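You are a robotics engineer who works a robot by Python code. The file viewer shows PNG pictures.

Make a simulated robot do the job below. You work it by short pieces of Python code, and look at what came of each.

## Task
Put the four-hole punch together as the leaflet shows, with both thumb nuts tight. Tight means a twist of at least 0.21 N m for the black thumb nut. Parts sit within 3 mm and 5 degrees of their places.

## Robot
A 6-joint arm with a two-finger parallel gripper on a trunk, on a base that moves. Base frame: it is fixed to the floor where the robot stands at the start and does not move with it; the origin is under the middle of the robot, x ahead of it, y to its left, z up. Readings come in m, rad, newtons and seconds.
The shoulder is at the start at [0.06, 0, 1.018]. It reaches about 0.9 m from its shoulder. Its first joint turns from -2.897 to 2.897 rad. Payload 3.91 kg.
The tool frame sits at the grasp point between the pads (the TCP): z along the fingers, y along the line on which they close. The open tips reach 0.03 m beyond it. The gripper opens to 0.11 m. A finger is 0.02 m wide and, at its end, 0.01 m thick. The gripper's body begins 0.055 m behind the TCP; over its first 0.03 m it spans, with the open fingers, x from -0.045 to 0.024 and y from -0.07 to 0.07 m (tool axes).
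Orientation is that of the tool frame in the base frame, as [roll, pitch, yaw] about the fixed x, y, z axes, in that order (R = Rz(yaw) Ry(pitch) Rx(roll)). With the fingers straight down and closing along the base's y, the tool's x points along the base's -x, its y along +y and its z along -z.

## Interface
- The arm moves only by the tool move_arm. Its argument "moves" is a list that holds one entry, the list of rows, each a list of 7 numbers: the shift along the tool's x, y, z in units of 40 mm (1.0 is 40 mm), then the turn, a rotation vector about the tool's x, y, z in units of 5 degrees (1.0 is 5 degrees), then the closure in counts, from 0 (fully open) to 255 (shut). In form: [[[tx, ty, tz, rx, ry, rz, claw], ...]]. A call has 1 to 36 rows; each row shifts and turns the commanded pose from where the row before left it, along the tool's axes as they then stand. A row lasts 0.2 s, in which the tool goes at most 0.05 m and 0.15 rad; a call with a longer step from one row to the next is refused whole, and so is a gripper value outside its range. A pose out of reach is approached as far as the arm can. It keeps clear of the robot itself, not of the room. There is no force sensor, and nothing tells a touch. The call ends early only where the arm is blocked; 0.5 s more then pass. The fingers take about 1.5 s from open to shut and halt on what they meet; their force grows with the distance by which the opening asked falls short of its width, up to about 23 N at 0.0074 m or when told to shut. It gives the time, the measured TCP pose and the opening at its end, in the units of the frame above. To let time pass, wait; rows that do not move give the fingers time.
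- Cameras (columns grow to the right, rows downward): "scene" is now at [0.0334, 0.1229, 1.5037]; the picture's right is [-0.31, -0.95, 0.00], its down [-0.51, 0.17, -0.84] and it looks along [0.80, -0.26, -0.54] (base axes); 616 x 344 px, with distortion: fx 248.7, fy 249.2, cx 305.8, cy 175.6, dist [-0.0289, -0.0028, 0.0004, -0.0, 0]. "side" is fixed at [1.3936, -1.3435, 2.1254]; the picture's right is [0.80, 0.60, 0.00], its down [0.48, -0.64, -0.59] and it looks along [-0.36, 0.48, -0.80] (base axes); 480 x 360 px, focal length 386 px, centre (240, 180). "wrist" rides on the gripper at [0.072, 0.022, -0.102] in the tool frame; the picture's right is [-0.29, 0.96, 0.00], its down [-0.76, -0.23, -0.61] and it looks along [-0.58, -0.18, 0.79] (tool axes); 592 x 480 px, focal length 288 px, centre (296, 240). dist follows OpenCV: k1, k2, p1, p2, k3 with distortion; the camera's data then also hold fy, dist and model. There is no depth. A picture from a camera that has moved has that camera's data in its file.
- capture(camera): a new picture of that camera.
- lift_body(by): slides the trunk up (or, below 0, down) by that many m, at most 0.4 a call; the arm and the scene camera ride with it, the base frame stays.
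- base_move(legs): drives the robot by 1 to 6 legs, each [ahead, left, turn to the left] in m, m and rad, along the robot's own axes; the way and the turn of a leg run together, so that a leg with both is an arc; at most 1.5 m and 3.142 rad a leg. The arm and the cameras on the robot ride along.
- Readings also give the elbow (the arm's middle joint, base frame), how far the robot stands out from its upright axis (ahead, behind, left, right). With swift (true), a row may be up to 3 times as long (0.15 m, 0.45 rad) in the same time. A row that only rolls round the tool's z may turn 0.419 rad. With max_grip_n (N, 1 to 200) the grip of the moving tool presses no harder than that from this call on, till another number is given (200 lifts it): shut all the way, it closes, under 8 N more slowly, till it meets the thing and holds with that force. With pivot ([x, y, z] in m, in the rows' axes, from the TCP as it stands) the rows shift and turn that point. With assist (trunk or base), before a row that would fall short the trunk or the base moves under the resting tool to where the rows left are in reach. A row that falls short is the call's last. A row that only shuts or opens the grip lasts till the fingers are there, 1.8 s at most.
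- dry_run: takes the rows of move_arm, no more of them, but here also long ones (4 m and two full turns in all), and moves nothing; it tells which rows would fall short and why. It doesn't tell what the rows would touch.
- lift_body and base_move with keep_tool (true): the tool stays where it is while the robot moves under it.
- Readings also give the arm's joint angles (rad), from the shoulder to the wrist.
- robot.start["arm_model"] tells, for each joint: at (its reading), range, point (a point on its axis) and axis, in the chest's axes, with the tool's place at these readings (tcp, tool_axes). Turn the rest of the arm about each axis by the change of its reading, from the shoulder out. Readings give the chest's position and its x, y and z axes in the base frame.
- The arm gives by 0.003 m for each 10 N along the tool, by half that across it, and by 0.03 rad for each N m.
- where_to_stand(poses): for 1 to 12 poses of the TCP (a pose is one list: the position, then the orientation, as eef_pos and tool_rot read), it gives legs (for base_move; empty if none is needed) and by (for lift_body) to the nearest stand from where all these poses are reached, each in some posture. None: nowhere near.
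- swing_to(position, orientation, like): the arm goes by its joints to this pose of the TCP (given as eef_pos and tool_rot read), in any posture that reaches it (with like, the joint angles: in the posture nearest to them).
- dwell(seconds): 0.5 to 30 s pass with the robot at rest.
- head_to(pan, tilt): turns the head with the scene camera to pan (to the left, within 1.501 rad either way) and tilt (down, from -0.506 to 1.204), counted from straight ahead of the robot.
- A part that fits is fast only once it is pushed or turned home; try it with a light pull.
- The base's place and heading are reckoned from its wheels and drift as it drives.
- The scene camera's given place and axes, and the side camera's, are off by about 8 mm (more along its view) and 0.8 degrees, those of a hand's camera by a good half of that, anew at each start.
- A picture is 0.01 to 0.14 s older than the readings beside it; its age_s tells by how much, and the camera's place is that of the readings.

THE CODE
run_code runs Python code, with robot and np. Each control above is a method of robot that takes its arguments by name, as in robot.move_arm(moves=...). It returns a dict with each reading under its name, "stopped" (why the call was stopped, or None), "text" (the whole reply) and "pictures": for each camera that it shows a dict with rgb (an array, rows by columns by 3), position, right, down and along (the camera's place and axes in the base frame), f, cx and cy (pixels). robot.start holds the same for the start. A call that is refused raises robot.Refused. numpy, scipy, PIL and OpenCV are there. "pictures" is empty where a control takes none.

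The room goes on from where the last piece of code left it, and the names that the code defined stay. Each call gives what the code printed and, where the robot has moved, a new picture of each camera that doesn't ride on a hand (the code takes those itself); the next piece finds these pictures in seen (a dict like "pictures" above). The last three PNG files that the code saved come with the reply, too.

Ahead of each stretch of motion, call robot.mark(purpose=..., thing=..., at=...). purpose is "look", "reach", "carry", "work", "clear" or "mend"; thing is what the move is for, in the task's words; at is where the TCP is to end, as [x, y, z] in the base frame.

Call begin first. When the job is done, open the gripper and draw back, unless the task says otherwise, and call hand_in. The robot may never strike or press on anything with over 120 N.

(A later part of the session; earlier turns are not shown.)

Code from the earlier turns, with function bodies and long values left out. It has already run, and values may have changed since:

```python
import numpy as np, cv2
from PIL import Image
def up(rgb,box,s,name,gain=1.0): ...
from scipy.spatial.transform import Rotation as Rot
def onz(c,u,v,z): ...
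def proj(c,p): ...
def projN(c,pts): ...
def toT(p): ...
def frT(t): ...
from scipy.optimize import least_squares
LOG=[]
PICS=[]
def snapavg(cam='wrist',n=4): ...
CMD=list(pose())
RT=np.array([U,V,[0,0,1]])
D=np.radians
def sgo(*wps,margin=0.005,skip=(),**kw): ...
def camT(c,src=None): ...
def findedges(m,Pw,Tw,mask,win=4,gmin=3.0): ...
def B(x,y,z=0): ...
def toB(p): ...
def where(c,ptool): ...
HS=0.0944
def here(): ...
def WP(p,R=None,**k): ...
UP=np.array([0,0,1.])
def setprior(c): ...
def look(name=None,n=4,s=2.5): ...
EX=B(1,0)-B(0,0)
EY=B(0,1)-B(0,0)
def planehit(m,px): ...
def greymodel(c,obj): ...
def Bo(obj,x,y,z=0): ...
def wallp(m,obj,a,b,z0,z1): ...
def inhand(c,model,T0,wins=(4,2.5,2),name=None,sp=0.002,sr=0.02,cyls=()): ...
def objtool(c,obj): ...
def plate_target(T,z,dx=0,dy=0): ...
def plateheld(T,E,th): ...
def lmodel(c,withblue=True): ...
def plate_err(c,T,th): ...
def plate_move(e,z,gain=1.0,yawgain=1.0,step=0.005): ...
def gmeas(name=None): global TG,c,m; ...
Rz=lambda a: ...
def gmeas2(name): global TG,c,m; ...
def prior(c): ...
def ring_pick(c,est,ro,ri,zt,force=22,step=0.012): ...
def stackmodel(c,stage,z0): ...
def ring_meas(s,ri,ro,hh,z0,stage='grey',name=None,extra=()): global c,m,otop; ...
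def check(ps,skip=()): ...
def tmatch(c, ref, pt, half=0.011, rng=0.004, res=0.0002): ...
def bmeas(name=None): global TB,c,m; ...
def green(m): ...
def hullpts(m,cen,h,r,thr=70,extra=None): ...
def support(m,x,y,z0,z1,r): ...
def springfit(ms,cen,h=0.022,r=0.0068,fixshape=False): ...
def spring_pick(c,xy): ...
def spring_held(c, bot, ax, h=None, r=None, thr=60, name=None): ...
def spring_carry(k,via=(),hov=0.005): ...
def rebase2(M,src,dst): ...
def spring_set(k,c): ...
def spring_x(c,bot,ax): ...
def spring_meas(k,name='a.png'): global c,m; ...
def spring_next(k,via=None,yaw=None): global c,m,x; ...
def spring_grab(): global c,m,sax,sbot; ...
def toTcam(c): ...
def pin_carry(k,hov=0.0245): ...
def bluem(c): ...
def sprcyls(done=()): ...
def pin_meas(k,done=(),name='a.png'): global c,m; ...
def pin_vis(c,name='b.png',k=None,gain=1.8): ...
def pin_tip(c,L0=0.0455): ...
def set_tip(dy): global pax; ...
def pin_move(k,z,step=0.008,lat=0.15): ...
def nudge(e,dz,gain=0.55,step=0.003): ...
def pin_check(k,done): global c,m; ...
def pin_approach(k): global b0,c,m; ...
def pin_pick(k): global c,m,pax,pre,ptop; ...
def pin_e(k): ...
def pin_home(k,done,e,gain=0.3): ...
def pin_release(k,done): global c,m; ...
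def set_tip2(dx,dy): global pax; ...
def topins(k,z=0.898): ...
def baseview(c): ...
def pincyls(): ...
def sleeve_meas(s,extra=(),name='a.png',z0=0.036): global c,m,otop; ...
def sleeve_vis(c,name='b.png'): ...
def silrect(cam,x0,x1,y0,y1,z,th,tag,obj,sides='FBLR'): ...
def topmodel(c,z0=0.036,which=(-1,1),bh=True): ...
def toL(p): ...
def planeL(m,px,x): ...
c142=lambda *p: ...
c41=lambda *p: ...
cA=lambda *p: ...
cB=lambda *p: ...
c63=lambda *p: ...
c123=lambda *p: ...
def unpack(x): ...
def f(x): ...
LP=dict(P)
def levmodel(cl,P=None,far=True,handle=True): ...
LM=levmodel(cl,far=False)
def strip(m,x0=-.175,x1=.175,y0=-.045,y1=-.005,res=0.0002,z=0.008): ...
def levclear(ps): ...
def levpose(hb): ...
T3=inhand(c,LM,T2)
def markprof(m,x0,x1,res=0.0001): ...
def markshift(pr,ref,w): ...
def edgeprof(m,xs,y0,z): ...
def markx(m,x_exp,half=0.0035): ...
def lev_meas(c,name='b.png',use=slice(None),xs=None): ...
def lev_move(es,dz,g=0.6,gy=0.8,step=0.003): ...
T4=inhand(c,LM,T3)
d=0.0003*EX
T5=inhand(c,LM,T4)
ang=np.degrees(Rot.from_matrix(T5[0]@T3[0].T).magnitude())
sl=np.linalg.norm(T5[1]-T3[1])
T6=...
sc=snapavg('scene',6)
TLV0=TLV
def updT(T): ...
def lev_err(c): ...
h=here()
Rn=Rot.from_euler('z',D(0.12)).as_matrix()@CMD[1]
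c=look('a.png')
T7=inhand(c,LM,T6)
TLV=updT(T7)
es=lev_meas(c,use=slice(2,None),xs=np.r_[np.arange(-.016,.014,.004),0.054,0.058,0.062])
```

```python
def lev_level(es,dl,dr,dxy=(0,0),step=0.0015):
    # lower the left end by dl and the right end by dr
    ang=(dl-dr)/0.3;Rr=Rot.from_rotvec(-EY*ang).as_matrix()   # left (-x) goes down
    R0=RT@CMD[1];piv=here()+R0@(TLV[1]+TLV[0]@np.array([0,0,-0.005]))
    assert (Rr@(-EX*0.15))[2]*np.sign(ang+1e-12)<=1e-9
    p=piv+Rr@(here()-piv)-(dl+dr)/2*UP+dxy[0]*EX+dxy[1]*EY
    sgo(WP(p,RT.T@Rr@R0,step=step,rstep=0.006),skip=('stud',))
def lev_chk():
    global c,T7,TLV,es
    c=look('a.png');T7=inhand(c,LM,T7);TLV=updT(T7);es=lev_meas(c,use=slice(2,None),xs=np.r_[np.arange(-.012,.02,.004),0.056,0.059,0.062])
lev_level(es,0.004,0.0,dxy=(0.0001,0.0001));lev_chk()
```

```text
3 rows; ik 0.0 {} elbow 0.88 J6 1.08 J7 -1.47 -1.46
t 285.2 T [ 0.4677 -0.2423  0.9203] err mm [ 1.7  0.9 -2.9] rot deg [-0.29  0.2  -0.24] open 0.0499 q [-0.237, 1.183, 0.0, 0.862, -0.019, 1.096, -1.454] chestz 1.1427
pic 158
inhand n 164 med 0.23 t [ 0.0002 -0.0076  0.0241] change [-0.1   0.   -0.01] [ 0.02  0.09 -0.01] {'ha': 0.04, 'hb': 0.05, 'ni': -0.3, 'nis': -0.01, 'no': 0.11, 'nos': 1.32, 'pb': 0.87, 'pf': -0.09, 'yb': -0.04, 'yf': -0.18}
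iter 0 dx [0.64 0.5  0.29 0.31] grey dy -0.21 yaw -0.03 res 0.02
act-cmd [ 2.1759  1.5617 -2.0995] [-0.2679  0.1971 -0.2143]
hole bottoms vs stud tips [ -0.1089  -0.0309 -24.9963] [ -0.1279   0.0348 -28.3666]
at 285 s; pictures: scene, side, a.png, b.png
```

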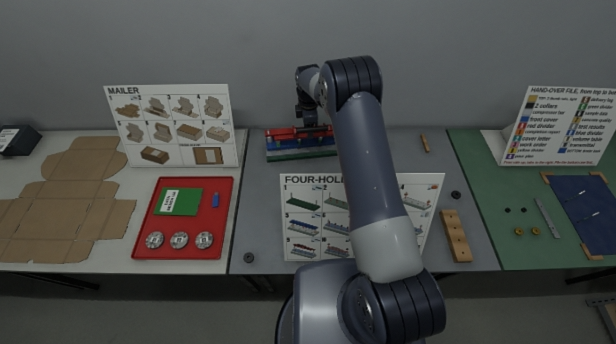

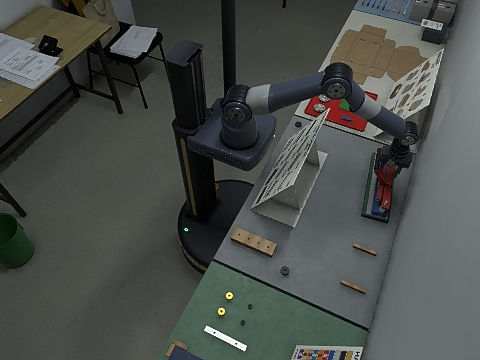

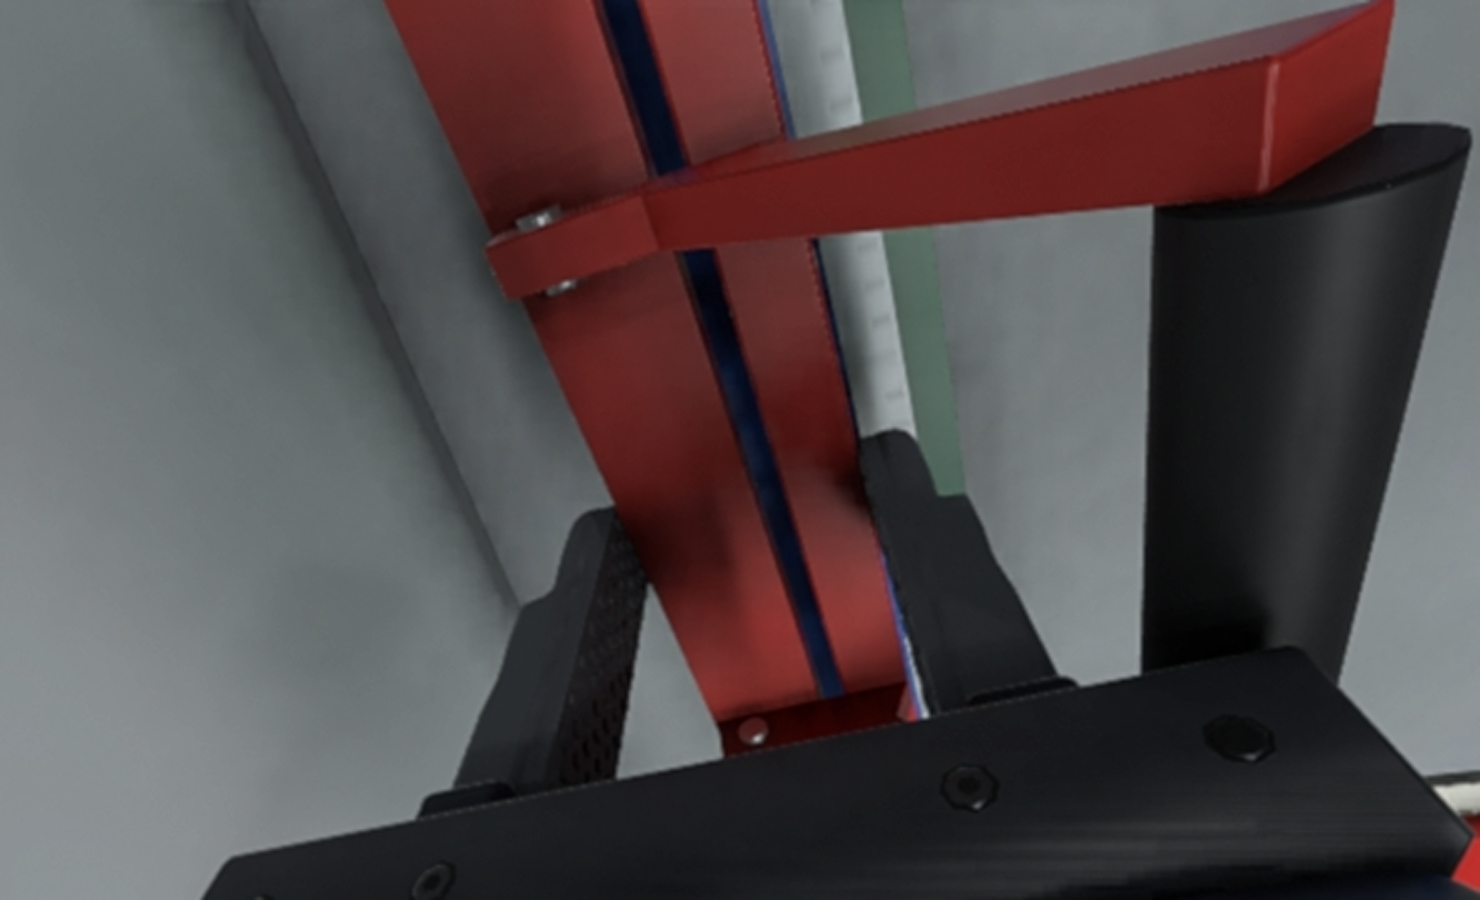

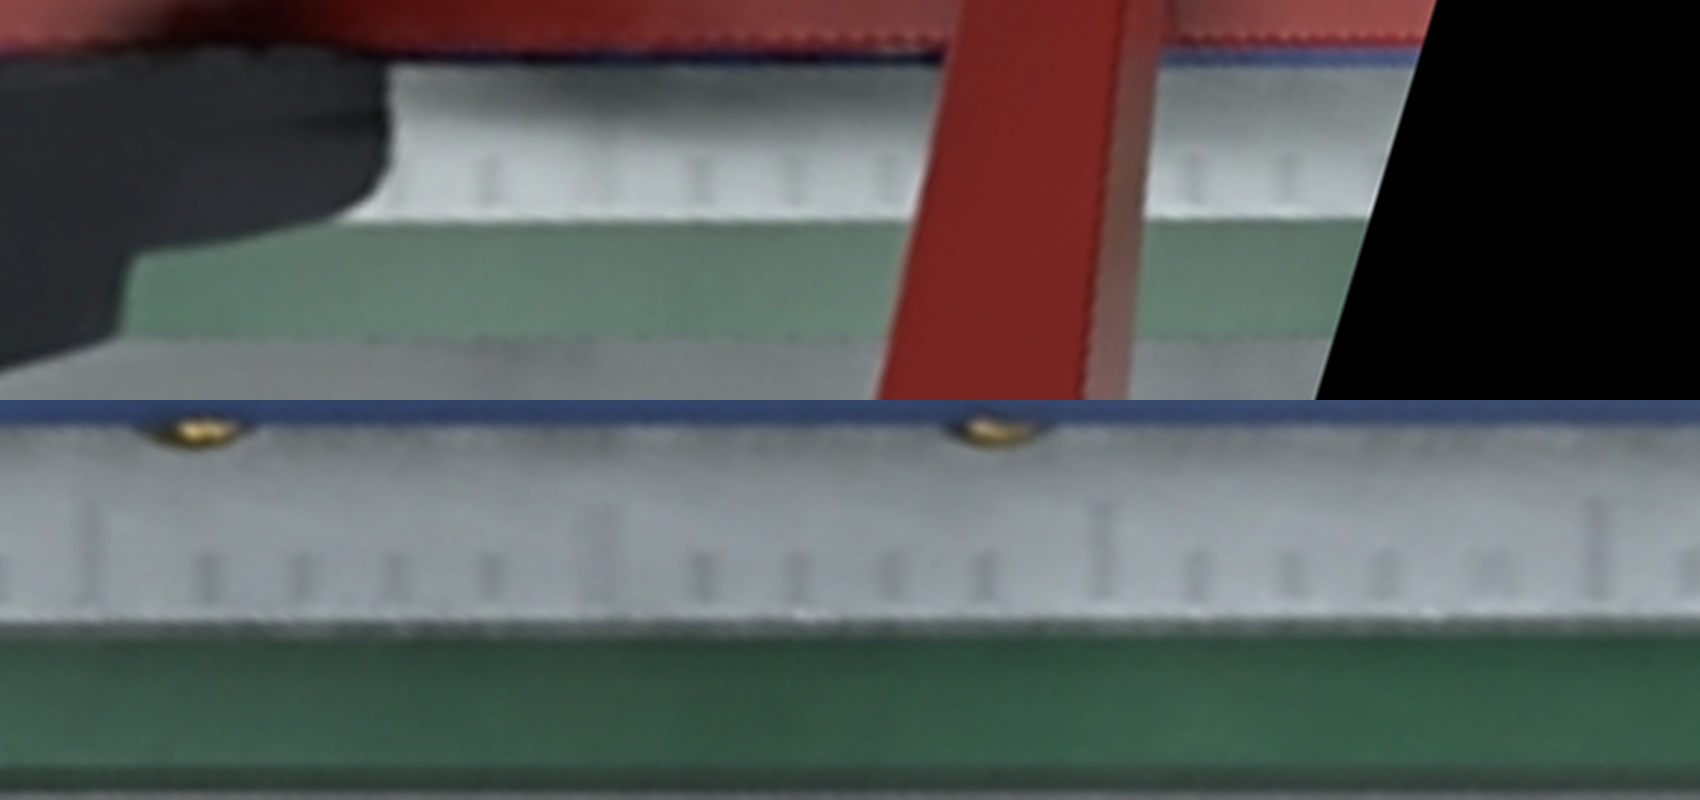

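```python
import inspect
robot.mark(purpose='carry',thing='red lever unit',at=[float(x) for x in frT(here()-0.003*UP)])
lev_level(es,0.0045,0.001)
lev_chk()
```

```text
2 rows; ik 0.0 {} elbow 0.88 J6 1.08 J7 -1.45 -1.45
t 285.9 T [ 0.4679 -0.243   0.9193] err mm [ 1.9 -0.1 -1.1] rot deg [-0.19  0.04 -0.19] open 0.0499 q [-0.241, 1.187, 0.0, 0.86, -0.031, 1.094, -1.443] chestz 1.1426
pic 159
inhand n 164 med 0.21 t [ 0.0002 -0.0076  0.0241] change [-0.    0.01  0.03] [-0.01  0.14  0.01] {'ha': 0.04, 'hb': 0.06, 'ni': -0.15, 'nis': -0.05, 'no': -0.01, 'nos': 1.28, 'pb': 0.96, 'pf': -0.13, 'yb': -0.01, 'yf': -0.16}
iter 0 dx [ 1.16  1.   -3.43  0.76] grey dy -0.21 yaw -0.04 res 0.03
act-cmd [ 2.0003  1.618  -1.506 ] [-0.2026  0.1514 -0.1687]
hole bottoms vs stud tips [ -0.1677  -0.2729 -29.1328] [ -0.1683  -0.0234 -28.5805]
at 286 s; pictures: scene, side, a.png, b.png
```

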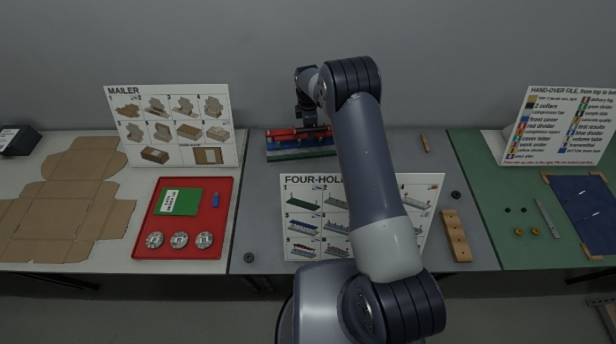

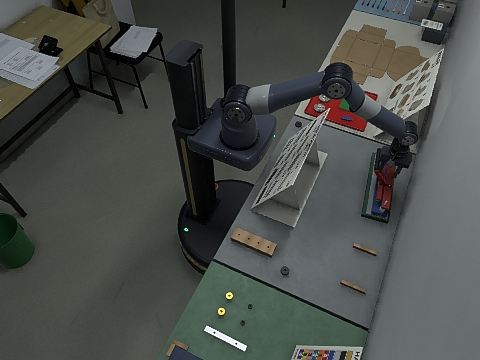

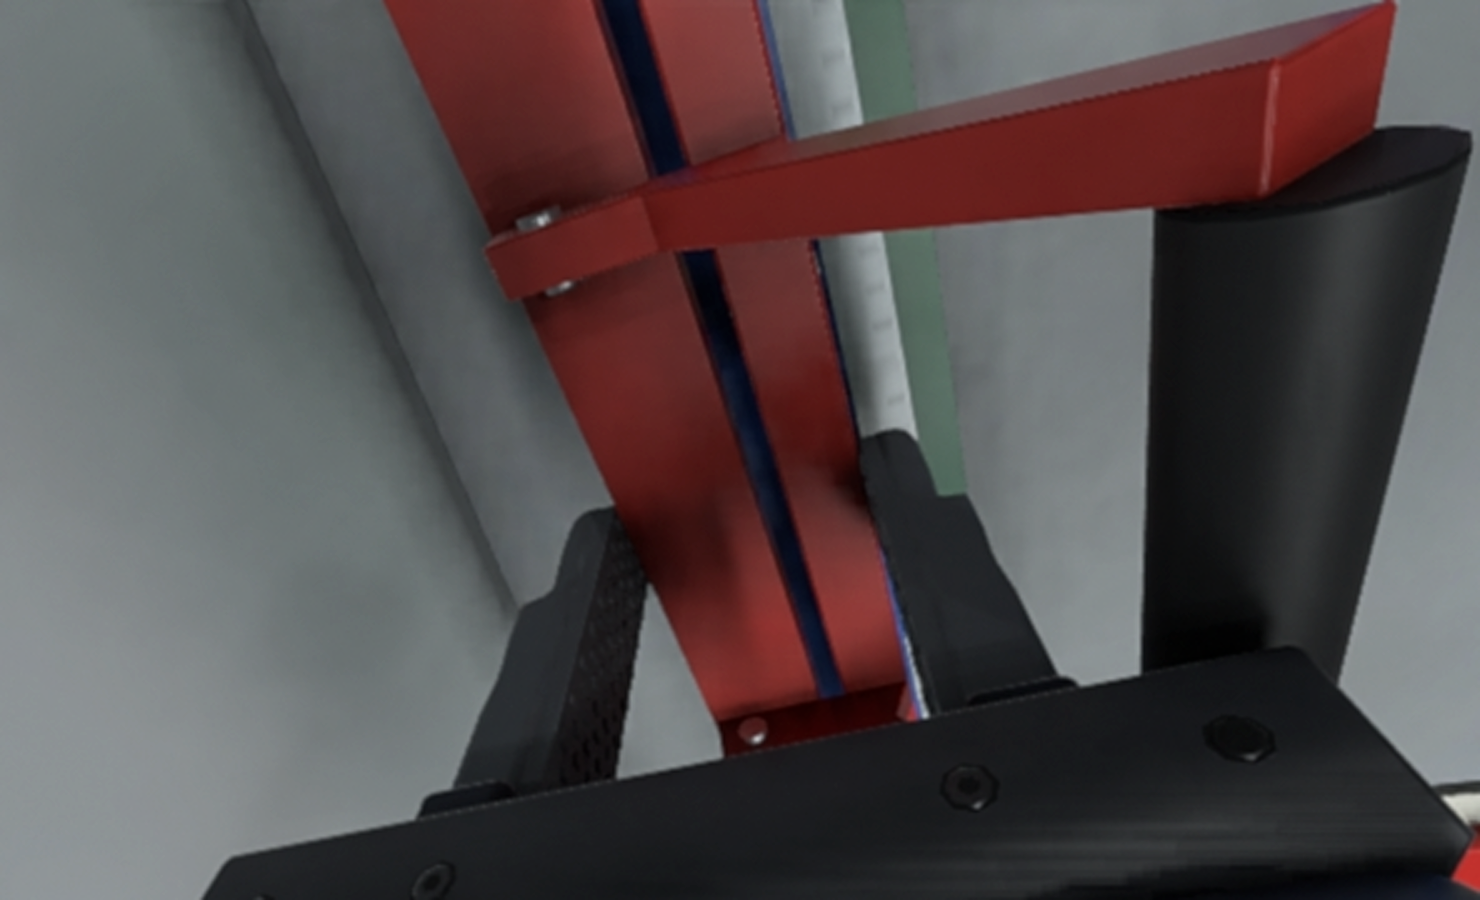

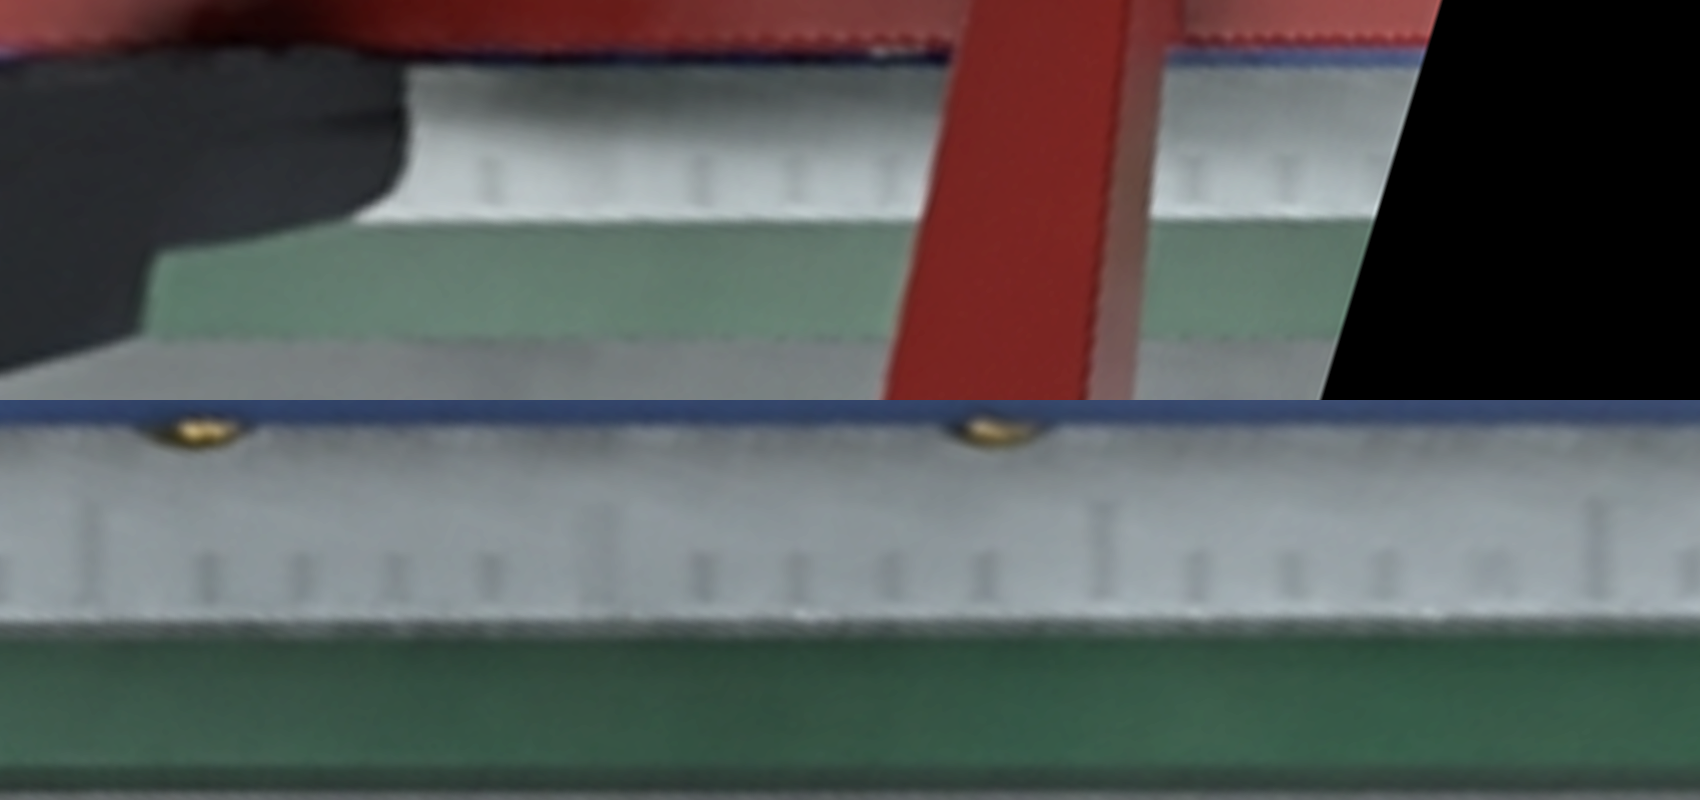

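```python
lev_level(es,0.0012,0.0012)
lev_chk()
for l in LOG[-8:]:print(l[0],((toT(l[3])-toT(l[1]))*1e3).round(1),toT(l[1]))
```

```text
1 rows; ik 0.0 {} elbow 0.88 J6 1.08 J7 -1.45 -1.45
t 286.3 T [ 0.4675 -0.2414  0.9185] err mm [ 1.5  1.5 -0.7] rot deg [-0.18 -0.02 -0.18] open 0.0499 q [-0.241, 1.185, 0.0, 0.867, -0.031, 1.087, -1.443] chestz 1.1427
pic 160
inhand n 164 med 0.21 t [ 0.0003 -0.0076  0.0241] change [ 0.04 -0.02  0.05] [0.05 0.01 0.01] {'ha': -0.02, 'hb': 0.07, 'ni': -0.05, 'nis': -0.01, 'no': -0.03, 'nos': 1.27, 'pb': 0.96, 'pf': 0.05, 'yb': -0.04, 'yf': -0.18}
iter 0 dx [ 0.73  0.53 -0.31  0.2 ] grey dy 0.37 yaw -0.05 res 0.03
act-cmd [ 1.431   1.487  -0.9407] [-0.1536  0.0143 -0.1712]
hole bottoms vs stud tips [ -0.0868  -0.7188 -29.7335] [ -0.0872  -0.511  -29.3019]
278.9 [ 1.6 -0.5 -2. ] [ 0.4656 -0.2428  0.951 ]
280.1 [ 2.3  1.9 -2.6] [ 0.466  -0.2427  0.945 ]
281.8 [ 3.1  1.5 -1.2] [ 0.4661 -0.243   0.933 ]
283.2 [2.2 0.7 5. ] [ 0.4661 -0.243   0.919 ]
284.2 [ 1.3  1.6 -1.5] [ 0.4659 -0.2435  0.9252]
285.2 [ 1.7  0.9 -2.9] [ 0.466  -0.2432  0.9232]
285.9 [ 1.9 -0.1 -1.1] [ 0.4659 -0.2429  0.9204]
286.3 [ 1.5  1.5 -0.7] [ 0.4659 -0.2429  0.9192]
at 286 s; pictures: scene, side, a.png, b.png
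```

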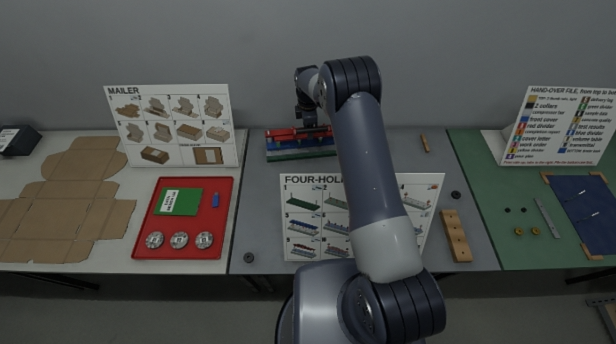

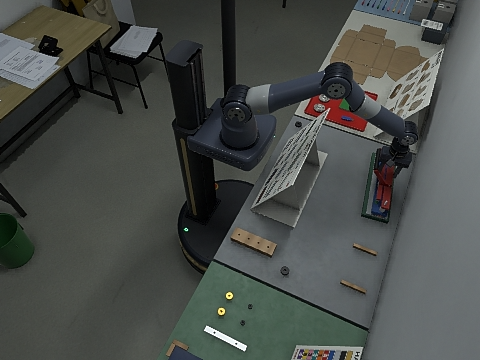

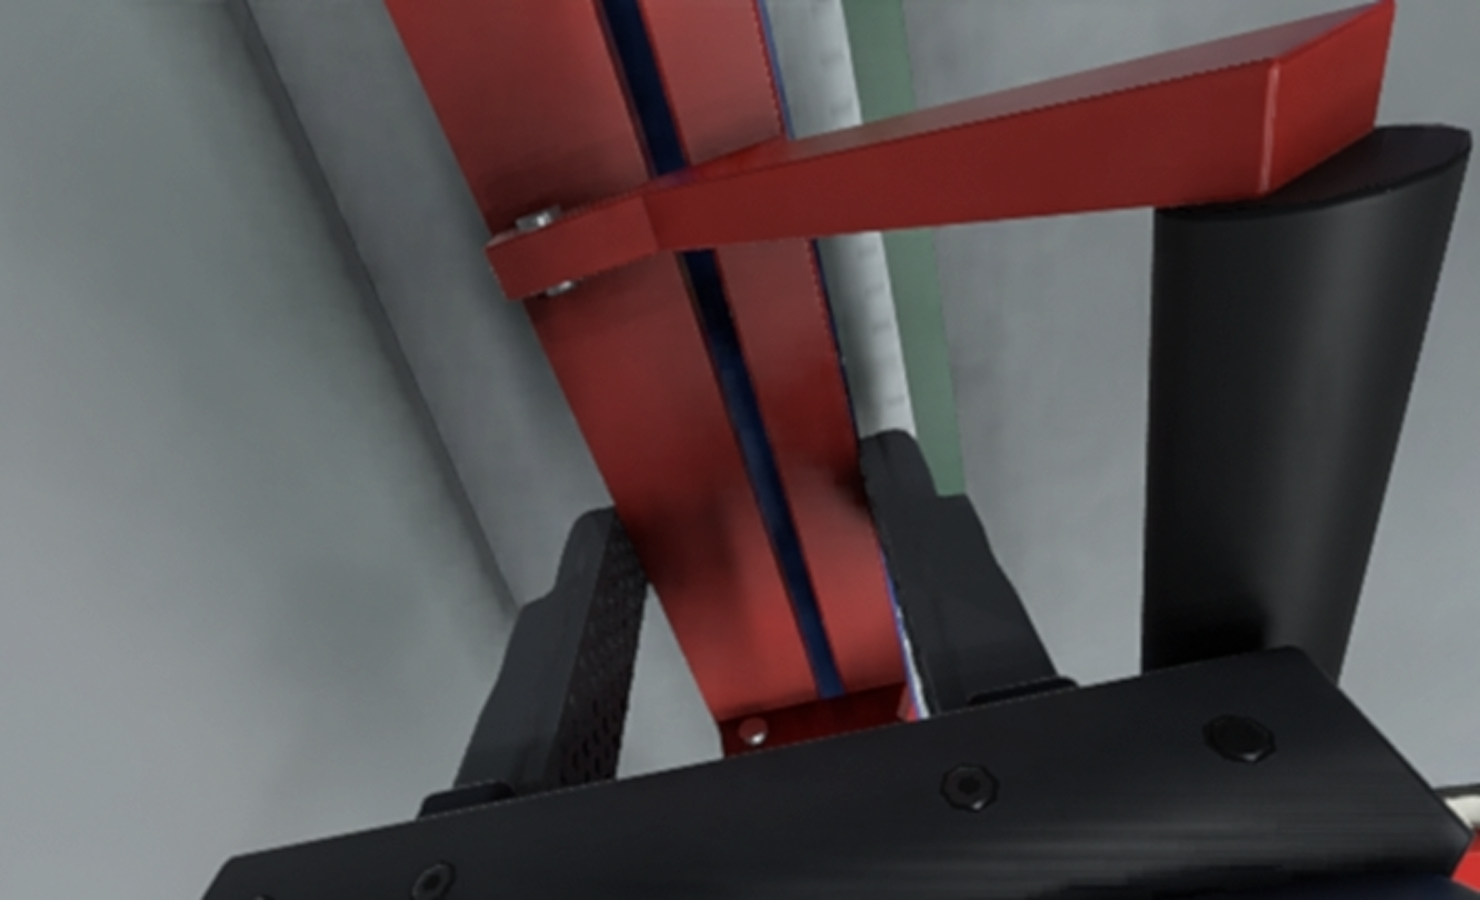

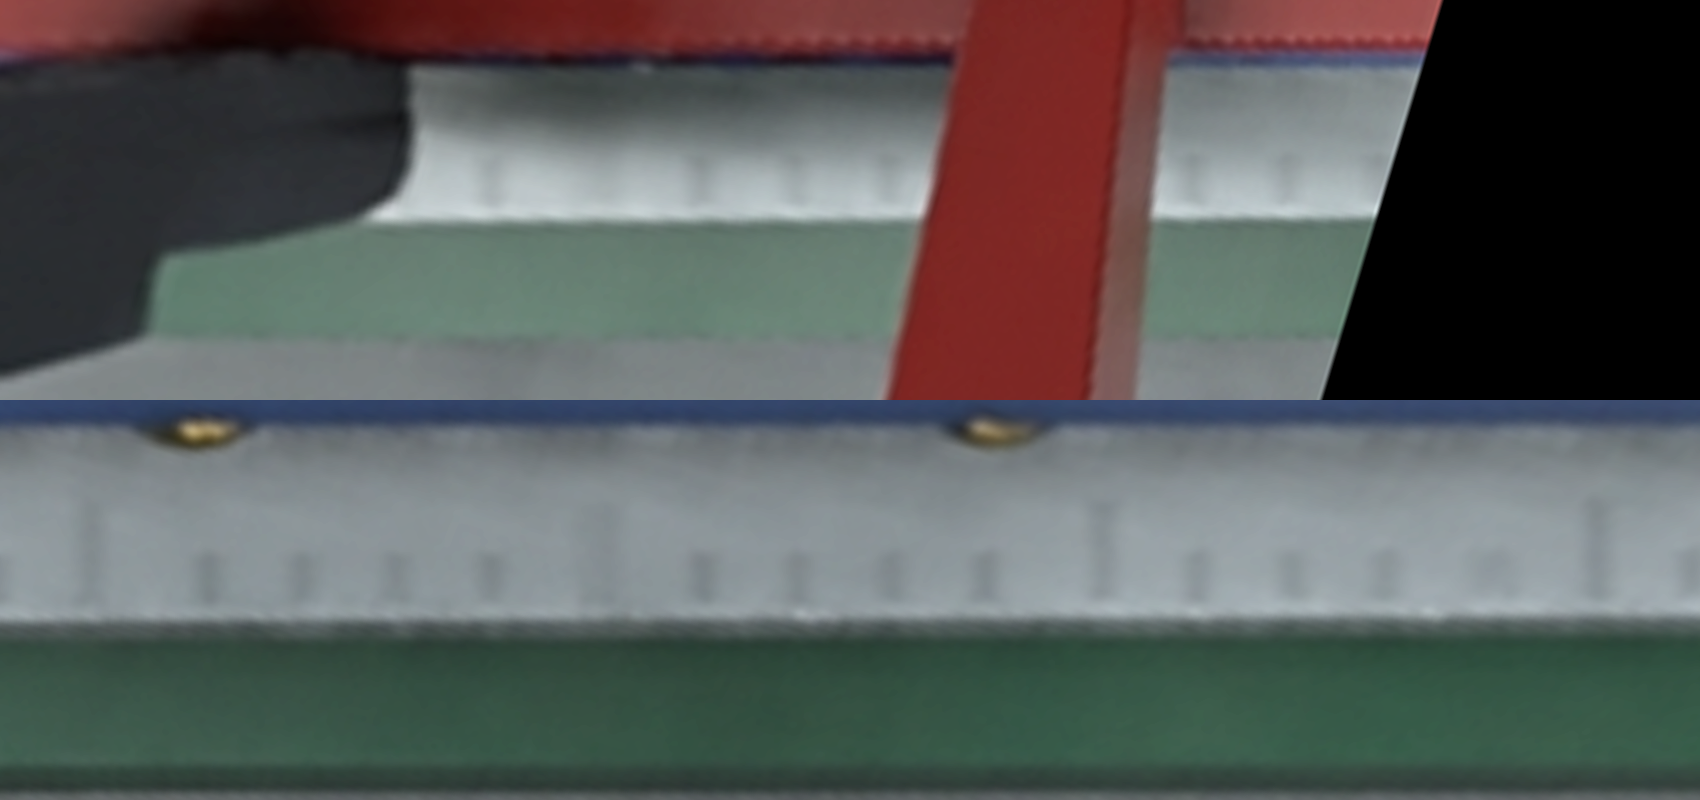

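```python
def crop(m,P,half,size=450,gain=2.2):
    px=proj(m,P);k=size/2/half
    M=np.array([[k,0,size/2-k*px[0]],[0,k,size/2-k*px[1]]]);im=cv2.warpAffine(m['rgb'],M,(size,size),flags=cv2.INTER_CUBIC)
    return np.clip(255*(im/255.*gain)**0.8,0,255).astype(np.uint8)
ims=[]
for nm,P in(('N1',np.array([0.024,-0.061,0.81])),('N2',np.array([0.246,-0.771,0.81]))):
    L=[]
    for c_ in PICS:
        if c_['cam']!='wrist':continue
        m=camT(c_);z=(P-m['position'])@m['along'];px=proj(m,P)
        if z>0 and 10<px[0]<582 and 10<px[1]<400:L.append((round(float(np.linalg.norm(P-m['position'])),3),c_['id'],px.round(0)))
    L.sort(key=lambda x:x[0]);print(nm,L[:14])
    row=[]
    for d,i,px in L[:4]:
        m=camT(PICS[i]);row.append(crop(m,P,0.03*288/d))
    ims.append(np.hstack(row))
Image.fromarray(np.vstack(ims)).save('a.png')
```

```text
N1 [(0.142, 91, array([182., 136.])), (0.17, 90, array([190., 115.])), (0.386, 7, array([ 60., 275.]))]
N2 [(0.211, 135, array([ 31., 191.])), (0.238, 134, array([ 69., 167.])), (0.239, 99, array([250., 283.])), (0.24, 98, array([250., 283.])), (0.264, 97, array([254., 264.])), (0.27, 108, array([263., 316.])), (0.271, 107, array([263., 316.])), (0.278, 144, array([211., 368.])), (0.279, 145, array([211., 367.])), (0.284, 106, array([263., 290.])), (0.287, 143, array([217., 352.])), (0.29, 146, array([216., 344.])), (0.301, 114, array([272., 340.])), (0.301, 115, array([272., 339.]))]
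Traceback (most recent call last):
  File "code174", line 17, in <module>
    Image.fromarray(np.vstack(ims)).save('a.png')
                    ~~~~~~~~~^^^^^
ValueError: all the input array dimensions except for the concatenation axis must match exactly, but along dimension 1, the array at index 0 has size 1350 and the array at index 1 has size 1800
at 286 s; pictures: none, as the robot has not moved
```

```python
ims[0]=np.hstack([ims[0],np.zeros((450,450,3),np.uint8)])
Image.fromarray(np.vstack(ims)).save('a.png')
# leaflet pictures
for c_ in PICS[:20]:print(c_['id'],c_['cam'],toT(c_['position']).round(3))
```

```text
0 wrist [-0.153 -0.379  1.093]
1 wrist [-0.153 -0.379  1.093]
2 side [ 0.356 -1.356  2.125]
3 scene [-0.525 -0.264  1.628]
4 wrist [ 0.2   -0.276  1.262]
5 scene [-0.172 -0.231  1.59 ]
6 wrist [ 0.326 -0.206  1.103]
7 wrist [0.33  0.04  1.022]
8 wrist [0.327 0.043 0.936]
9 wrist [0.328 0.043 0.937]
10 wrist [ 0.499 -0.086  0.972]
11 wrist [ 0.497 -0.086  0.958]
12 wrist [ 0.5   -0.086  0.953]
13 wrist [ 0.498 -0.086  0.953]
14 wrist [ 0.498 -0.086  0.952]
15 wrist [ 0.226 -0.03   0.947]
16 wrist [ 0.231 -0.029  0.92 ]
17 wrist [ 0.466 -0.109  0.94 ]
18 wrist [ 0.469 -0.11   0.938]
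19 wrist [ 0.523 -0.371  0.964]
at 286 s; pictures: a.png
```

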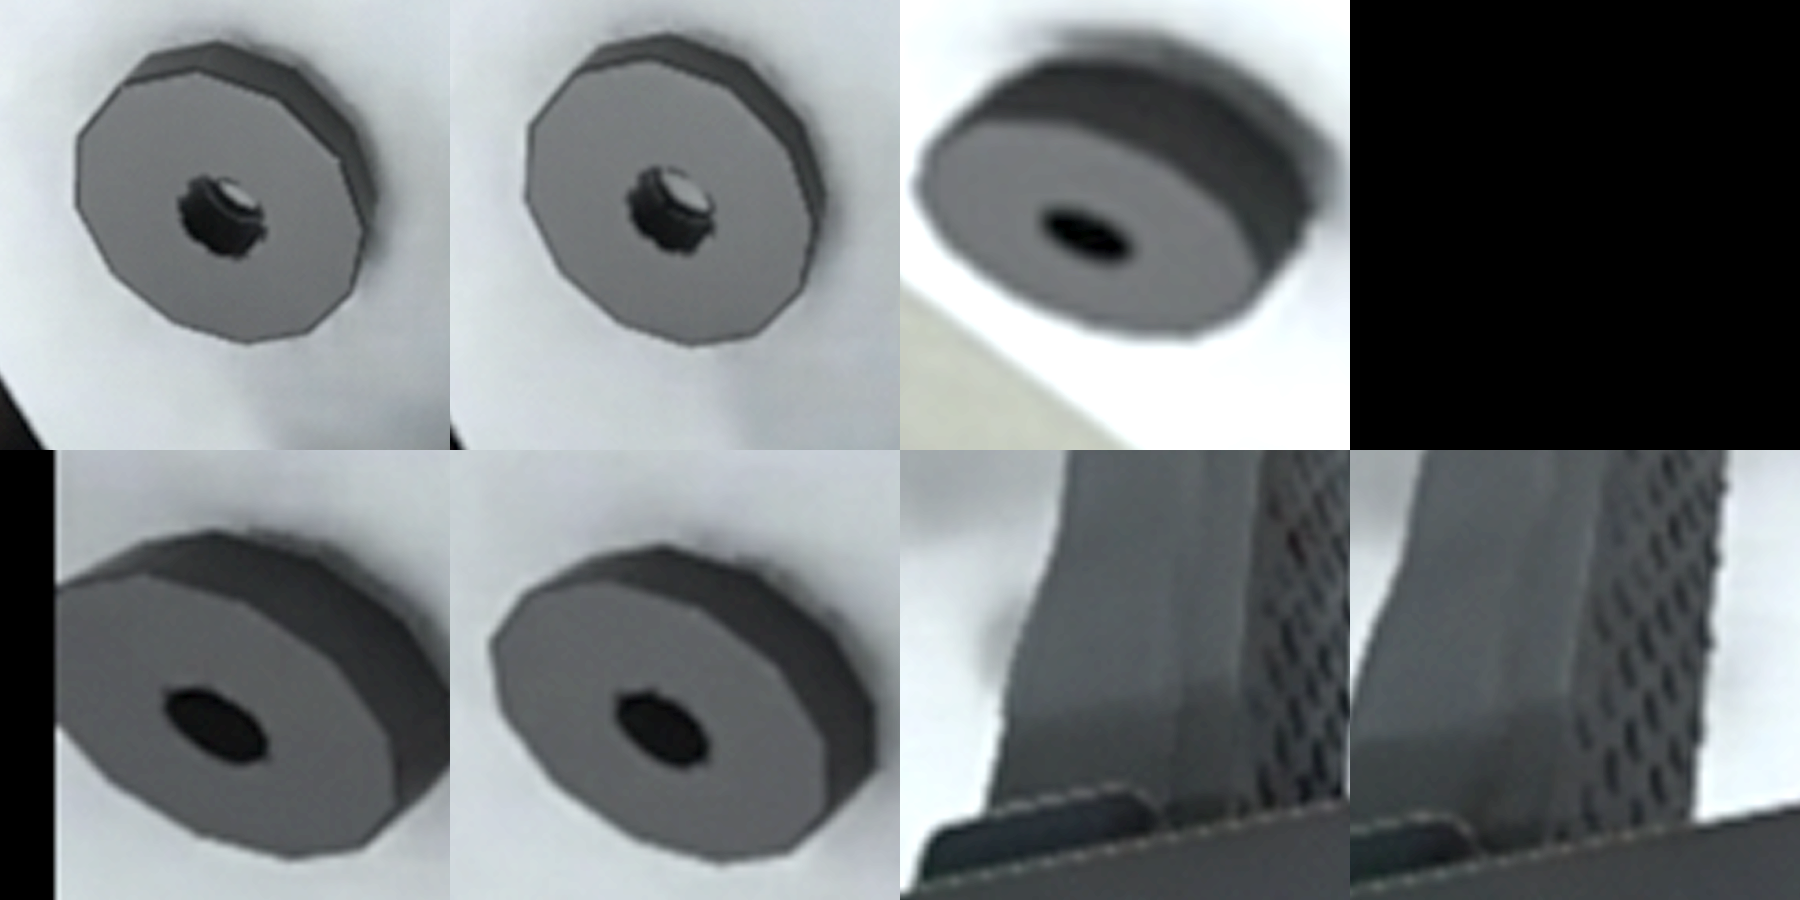

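```python
up(PICS[1]['rgb'],(0,0,592,480),2.5,'a.png',1.2)
c_=snapavg('scene',8);up(c_['rgb'],(270,165,460,275),8,'b.png',1.3)
```

```text
pic 161
at 286 s; pictures: a.png, b.png
```

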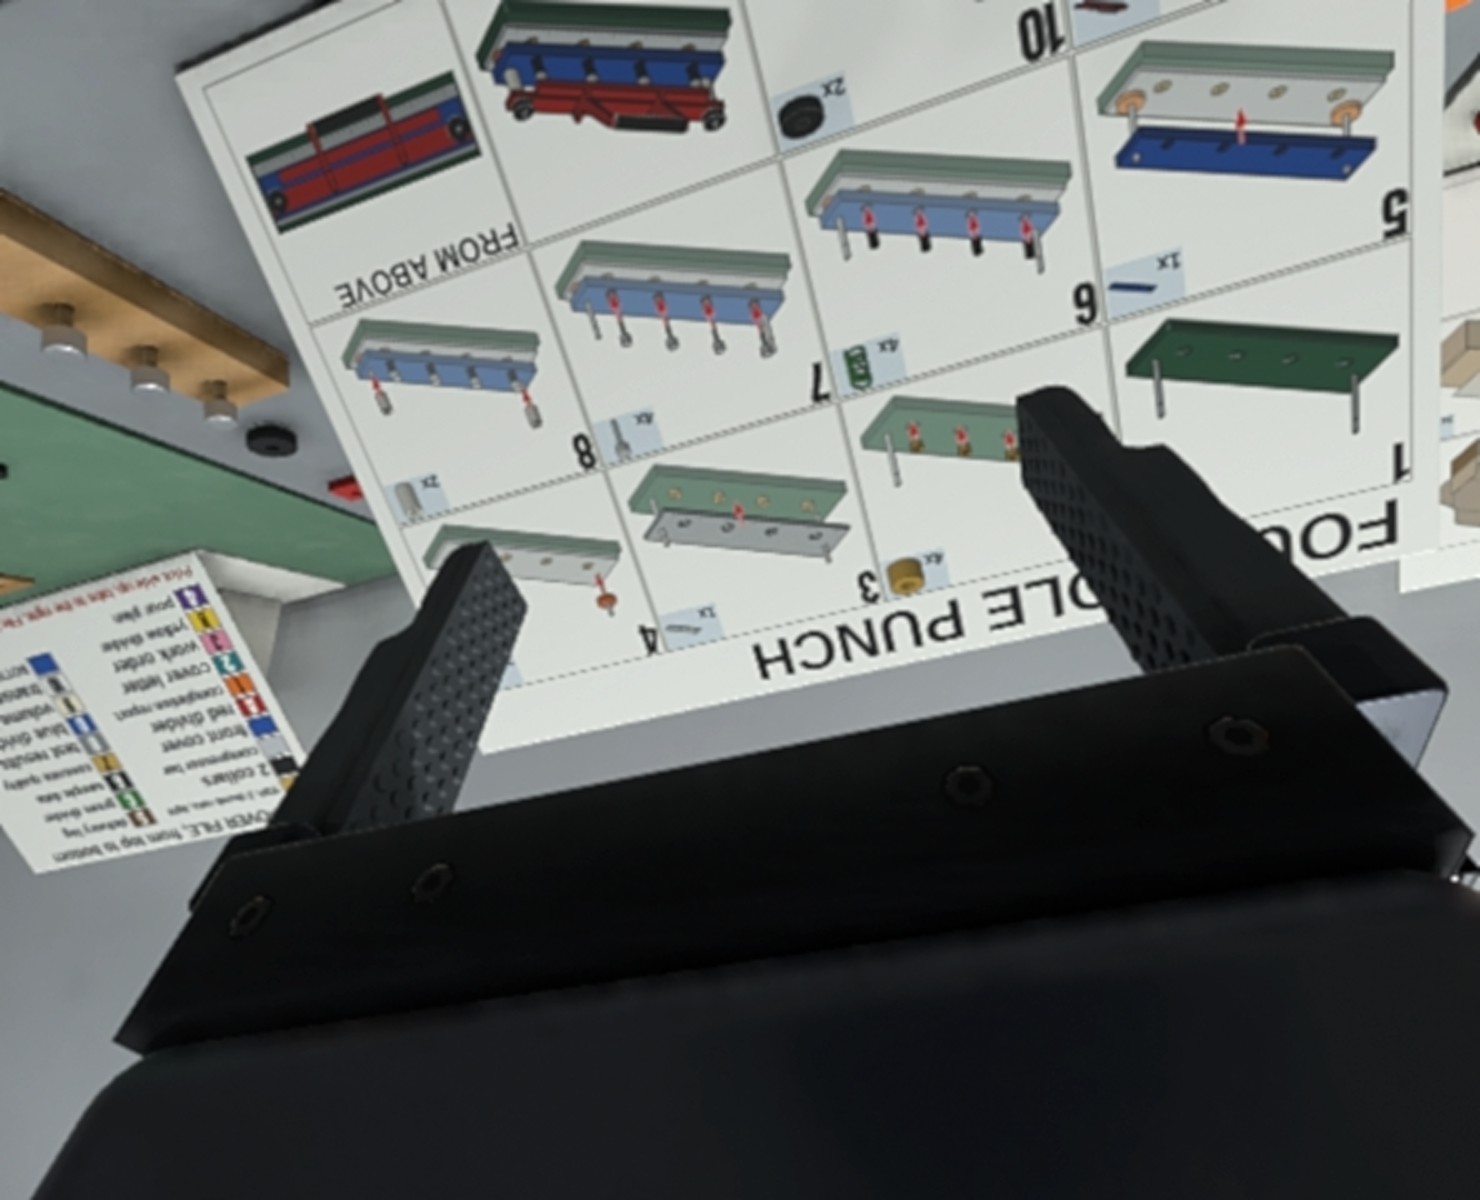

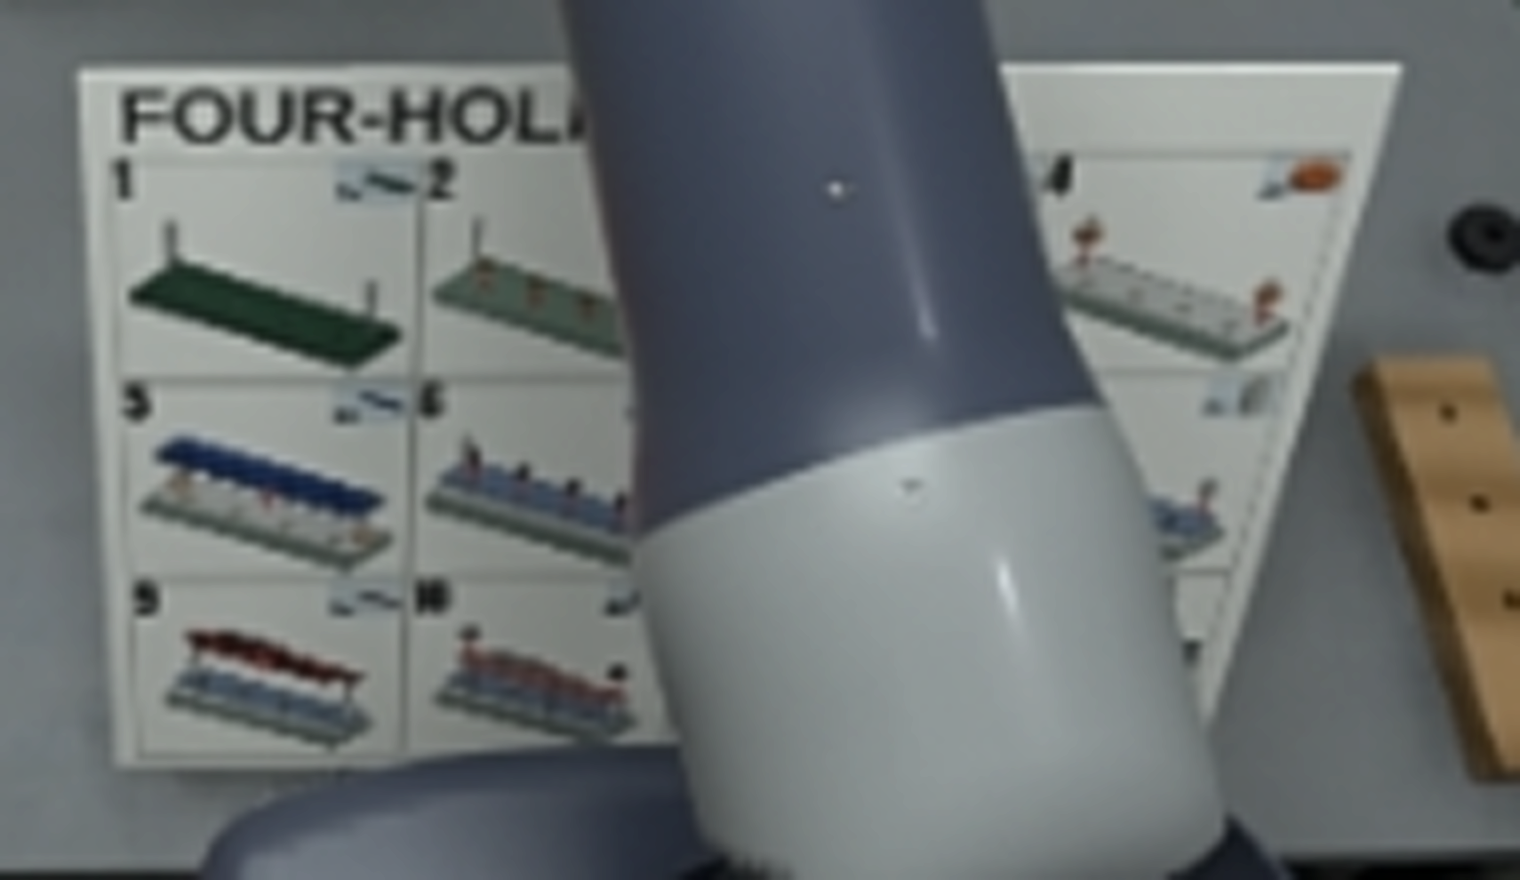

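```python
a=PICS[1]['rgb'];im1=cv2.resize(np.ascontiguousarray(a[160:192,92:124]),None,fx=20,fy=20,interpolation=cv2.INTER_CUBIC)
im2=cv2.resize(np.ascontiguousarray(a[30:62,306:338]),None,fx=20,fy=20,interpolation=cv2.INTER_CUBIC)
Image.fromarray(np.clip(255*(np.hstack([im1,im2[::-1,::-1]])/255.*1.5)**0.6,0,255).astype(np.uint8)).save('a.png')
```

```text
at 286 s; pictures: a.png
```

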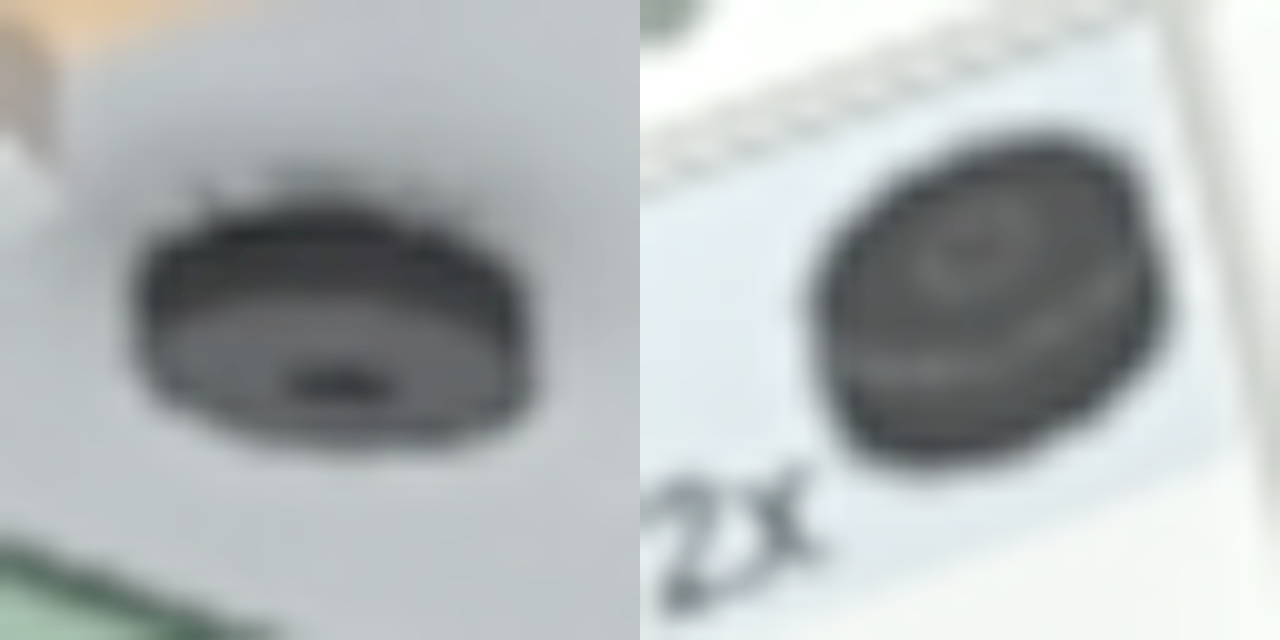

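```python
def nutpts(cen,Rn,phi,RA,tk,cam,bottom=True,npe=5):
    # cen: top centre; Rn: nut axes (z up); phi: angle of a flat's normal; RA: half width across flats
    P=[];T=[];tg=[];hl=RA*np.tan(np.pi/12)
    for k in range(12):
        a=phi+k*np.pi/6;n=Rn@[np.cos(a),np.sin(a),0];t=Rn@[-np.sin(a),np.cos(a),0]
        for s in np.linspace(-.7,.7,npe):
            P.append(cen+RA*n+s*hl*t);T.append(t);tg.append(k)
        if bottom:
            for s in np.linspace(-.7,.7,npe):
                P.append(cen+RA*n+s*hl*t-tk*Rn[:,2]);T.append(t);tg.append(100+k)
    return np.array(P),np.array(T),np.array(tg)
def nutvis(cen,Rn,phi,RA,cam,tg):
    a=phi+(tg%100)*np.pi/6;n=np.c_[np.cos(a),np.sin(a),0*a]@Rn.T
    d=cam-(cen+RA*n);f=(d*n).sum(1)/np.linalg.norm(d,axis=1)
    return (tg<100)|(f>0.2)
def nutdraw(m,P,E,cen,size=450,gain=2.2):
    d=np.linalg.norm(cen-m['position']);half=0.03*288/d;im=crop(m,cen,half,size,gain).copy();px=proj(m,cen);k=size/2/half
    u,v=projN(m,P)
    for a,b in zip(u,v):cv2.circle(im,(int(round(size/2+k*(a-px[0]))),int(round(size/2+k*(b-px[1])))),1,(255,0,255),-1)
    for a,b in E:cv2.circle(im,(int(round(size/2+k*(a-px[0]))),int(round(size/2+k*(b-px[1])))),1,(255,255,0),-1)
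    return im
def nutfit(ms,x0,free,wins=(4,3,2,1.5),masks=None,Rn=np.eye(3),bottom=True):
    x=np.array(x0,float);free=np.array(free)
    for w in wins:
        obs=[]
        for i,m in enumerate(ms):
            P,T,tg=nutpts(x[:3],Rn,x[3],x[4],x[5],None,bottom)
            ok,E,n=findedges(m,P,T,np.zeros((480,592),np.uint8) if masks is None else masks[i],w,gmin=2.0);ok&=nutvis(x[:3],Rn,x[3],x[4],m['position'],tg);obs.append((ok,E,n))
        def f(y):
            z=x.copy();z[free]=y;P,T,tg=nutpts(z[:3],Rn,z[3],z[4],z[5],None,bottom);r=[]
            for m,(ok,E,n) in zip(ms,obs):
                u,v=projN(m,P[ok]);r.append(((np.c_[u,v]-E[ok])*n[ok]).sum(1))
            return np.concatenate(r)
        s=least_squares(f,x[free],loss='cauchy',f_scale=0.15*w,x_scale=np.array([1e-3,1e-3,1e-3,.05,1e-3,1e-3])[free]);x[free]=s.x
    P,T,tg=nutpts(x[:3],Rn,x[3],x[4],x[5],None,bottom)
    ims=[nutdraw(m,P[o[0]],o[1][o[0]],x[:3]) for m,o in zip(ms,obs)]
    return x,float(np.median(np.abs(s.fun))),len(s.fun),ims
def nutsearch(ms,x0,free,**k):
    best=None
    for ph in np.radians(np.arange(0,30,5)):
        x=np.array(x0,float);x[3]=ph;r=nutfit(ms,x,free,**k)
        if best is None or r[1]<best[1]:best=r
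    return best
def mm(i):
    c_=PICS[i];return camT(c_) if 'ref' in c_ else setprior(c_)
ms=[mm(i) for i in (90,91)]
p0=onz(ms[1],181.6,135,0.815);print(p0)
r1=nutsearch(ms,[*p0,0,0.0165,0.010],[0,1,3,4,5]);print(r1[:3],np.degrees(r1[0][3]))
r1b=nutfit(ms+[mm(7)],r1[0],[0,1,2,3,4,5]);print(r1b[:3])
ms2=[mm(i) for i in (134,135)]
p0=onz(ms2[0],68.3,169.5,0.815);print(p0)
r2=nutsearch(ms2,[*p0,0,r1[0][4],r1[0][5]],[0,1,3,4,5]);print(r2[:3],np.degrees(r2[0][3]))
Image.fromarray(np.vstack([np.hstack(r1[3]+r2[3]),np.hstack(r1b[3]+[0*r1b[3][0]])])).save('a.png')
```

```text
[ 0.0261 -0.0588  0.815 ]
(array([ 0.0258, -0.0583,  0.815 ,  0.5719,  0.0152,  0.0104]), 0.16866269973890016, 155) 32.76888643247641
(array([ 0.0255, -0.0585,  0.8143,  0.5722,  0.0153,  0.0101]), 0.1757159020881783, 234)
[ 0.2459 -0.7679  0.815 ]
(array([ 0.2496, -0.7713,  0.815 ,  0.0007,  0.0154,  0.014 ]), 0.2593913497061175, 131) 0.03894657185102061
at 286 s; pictures: a.png
```

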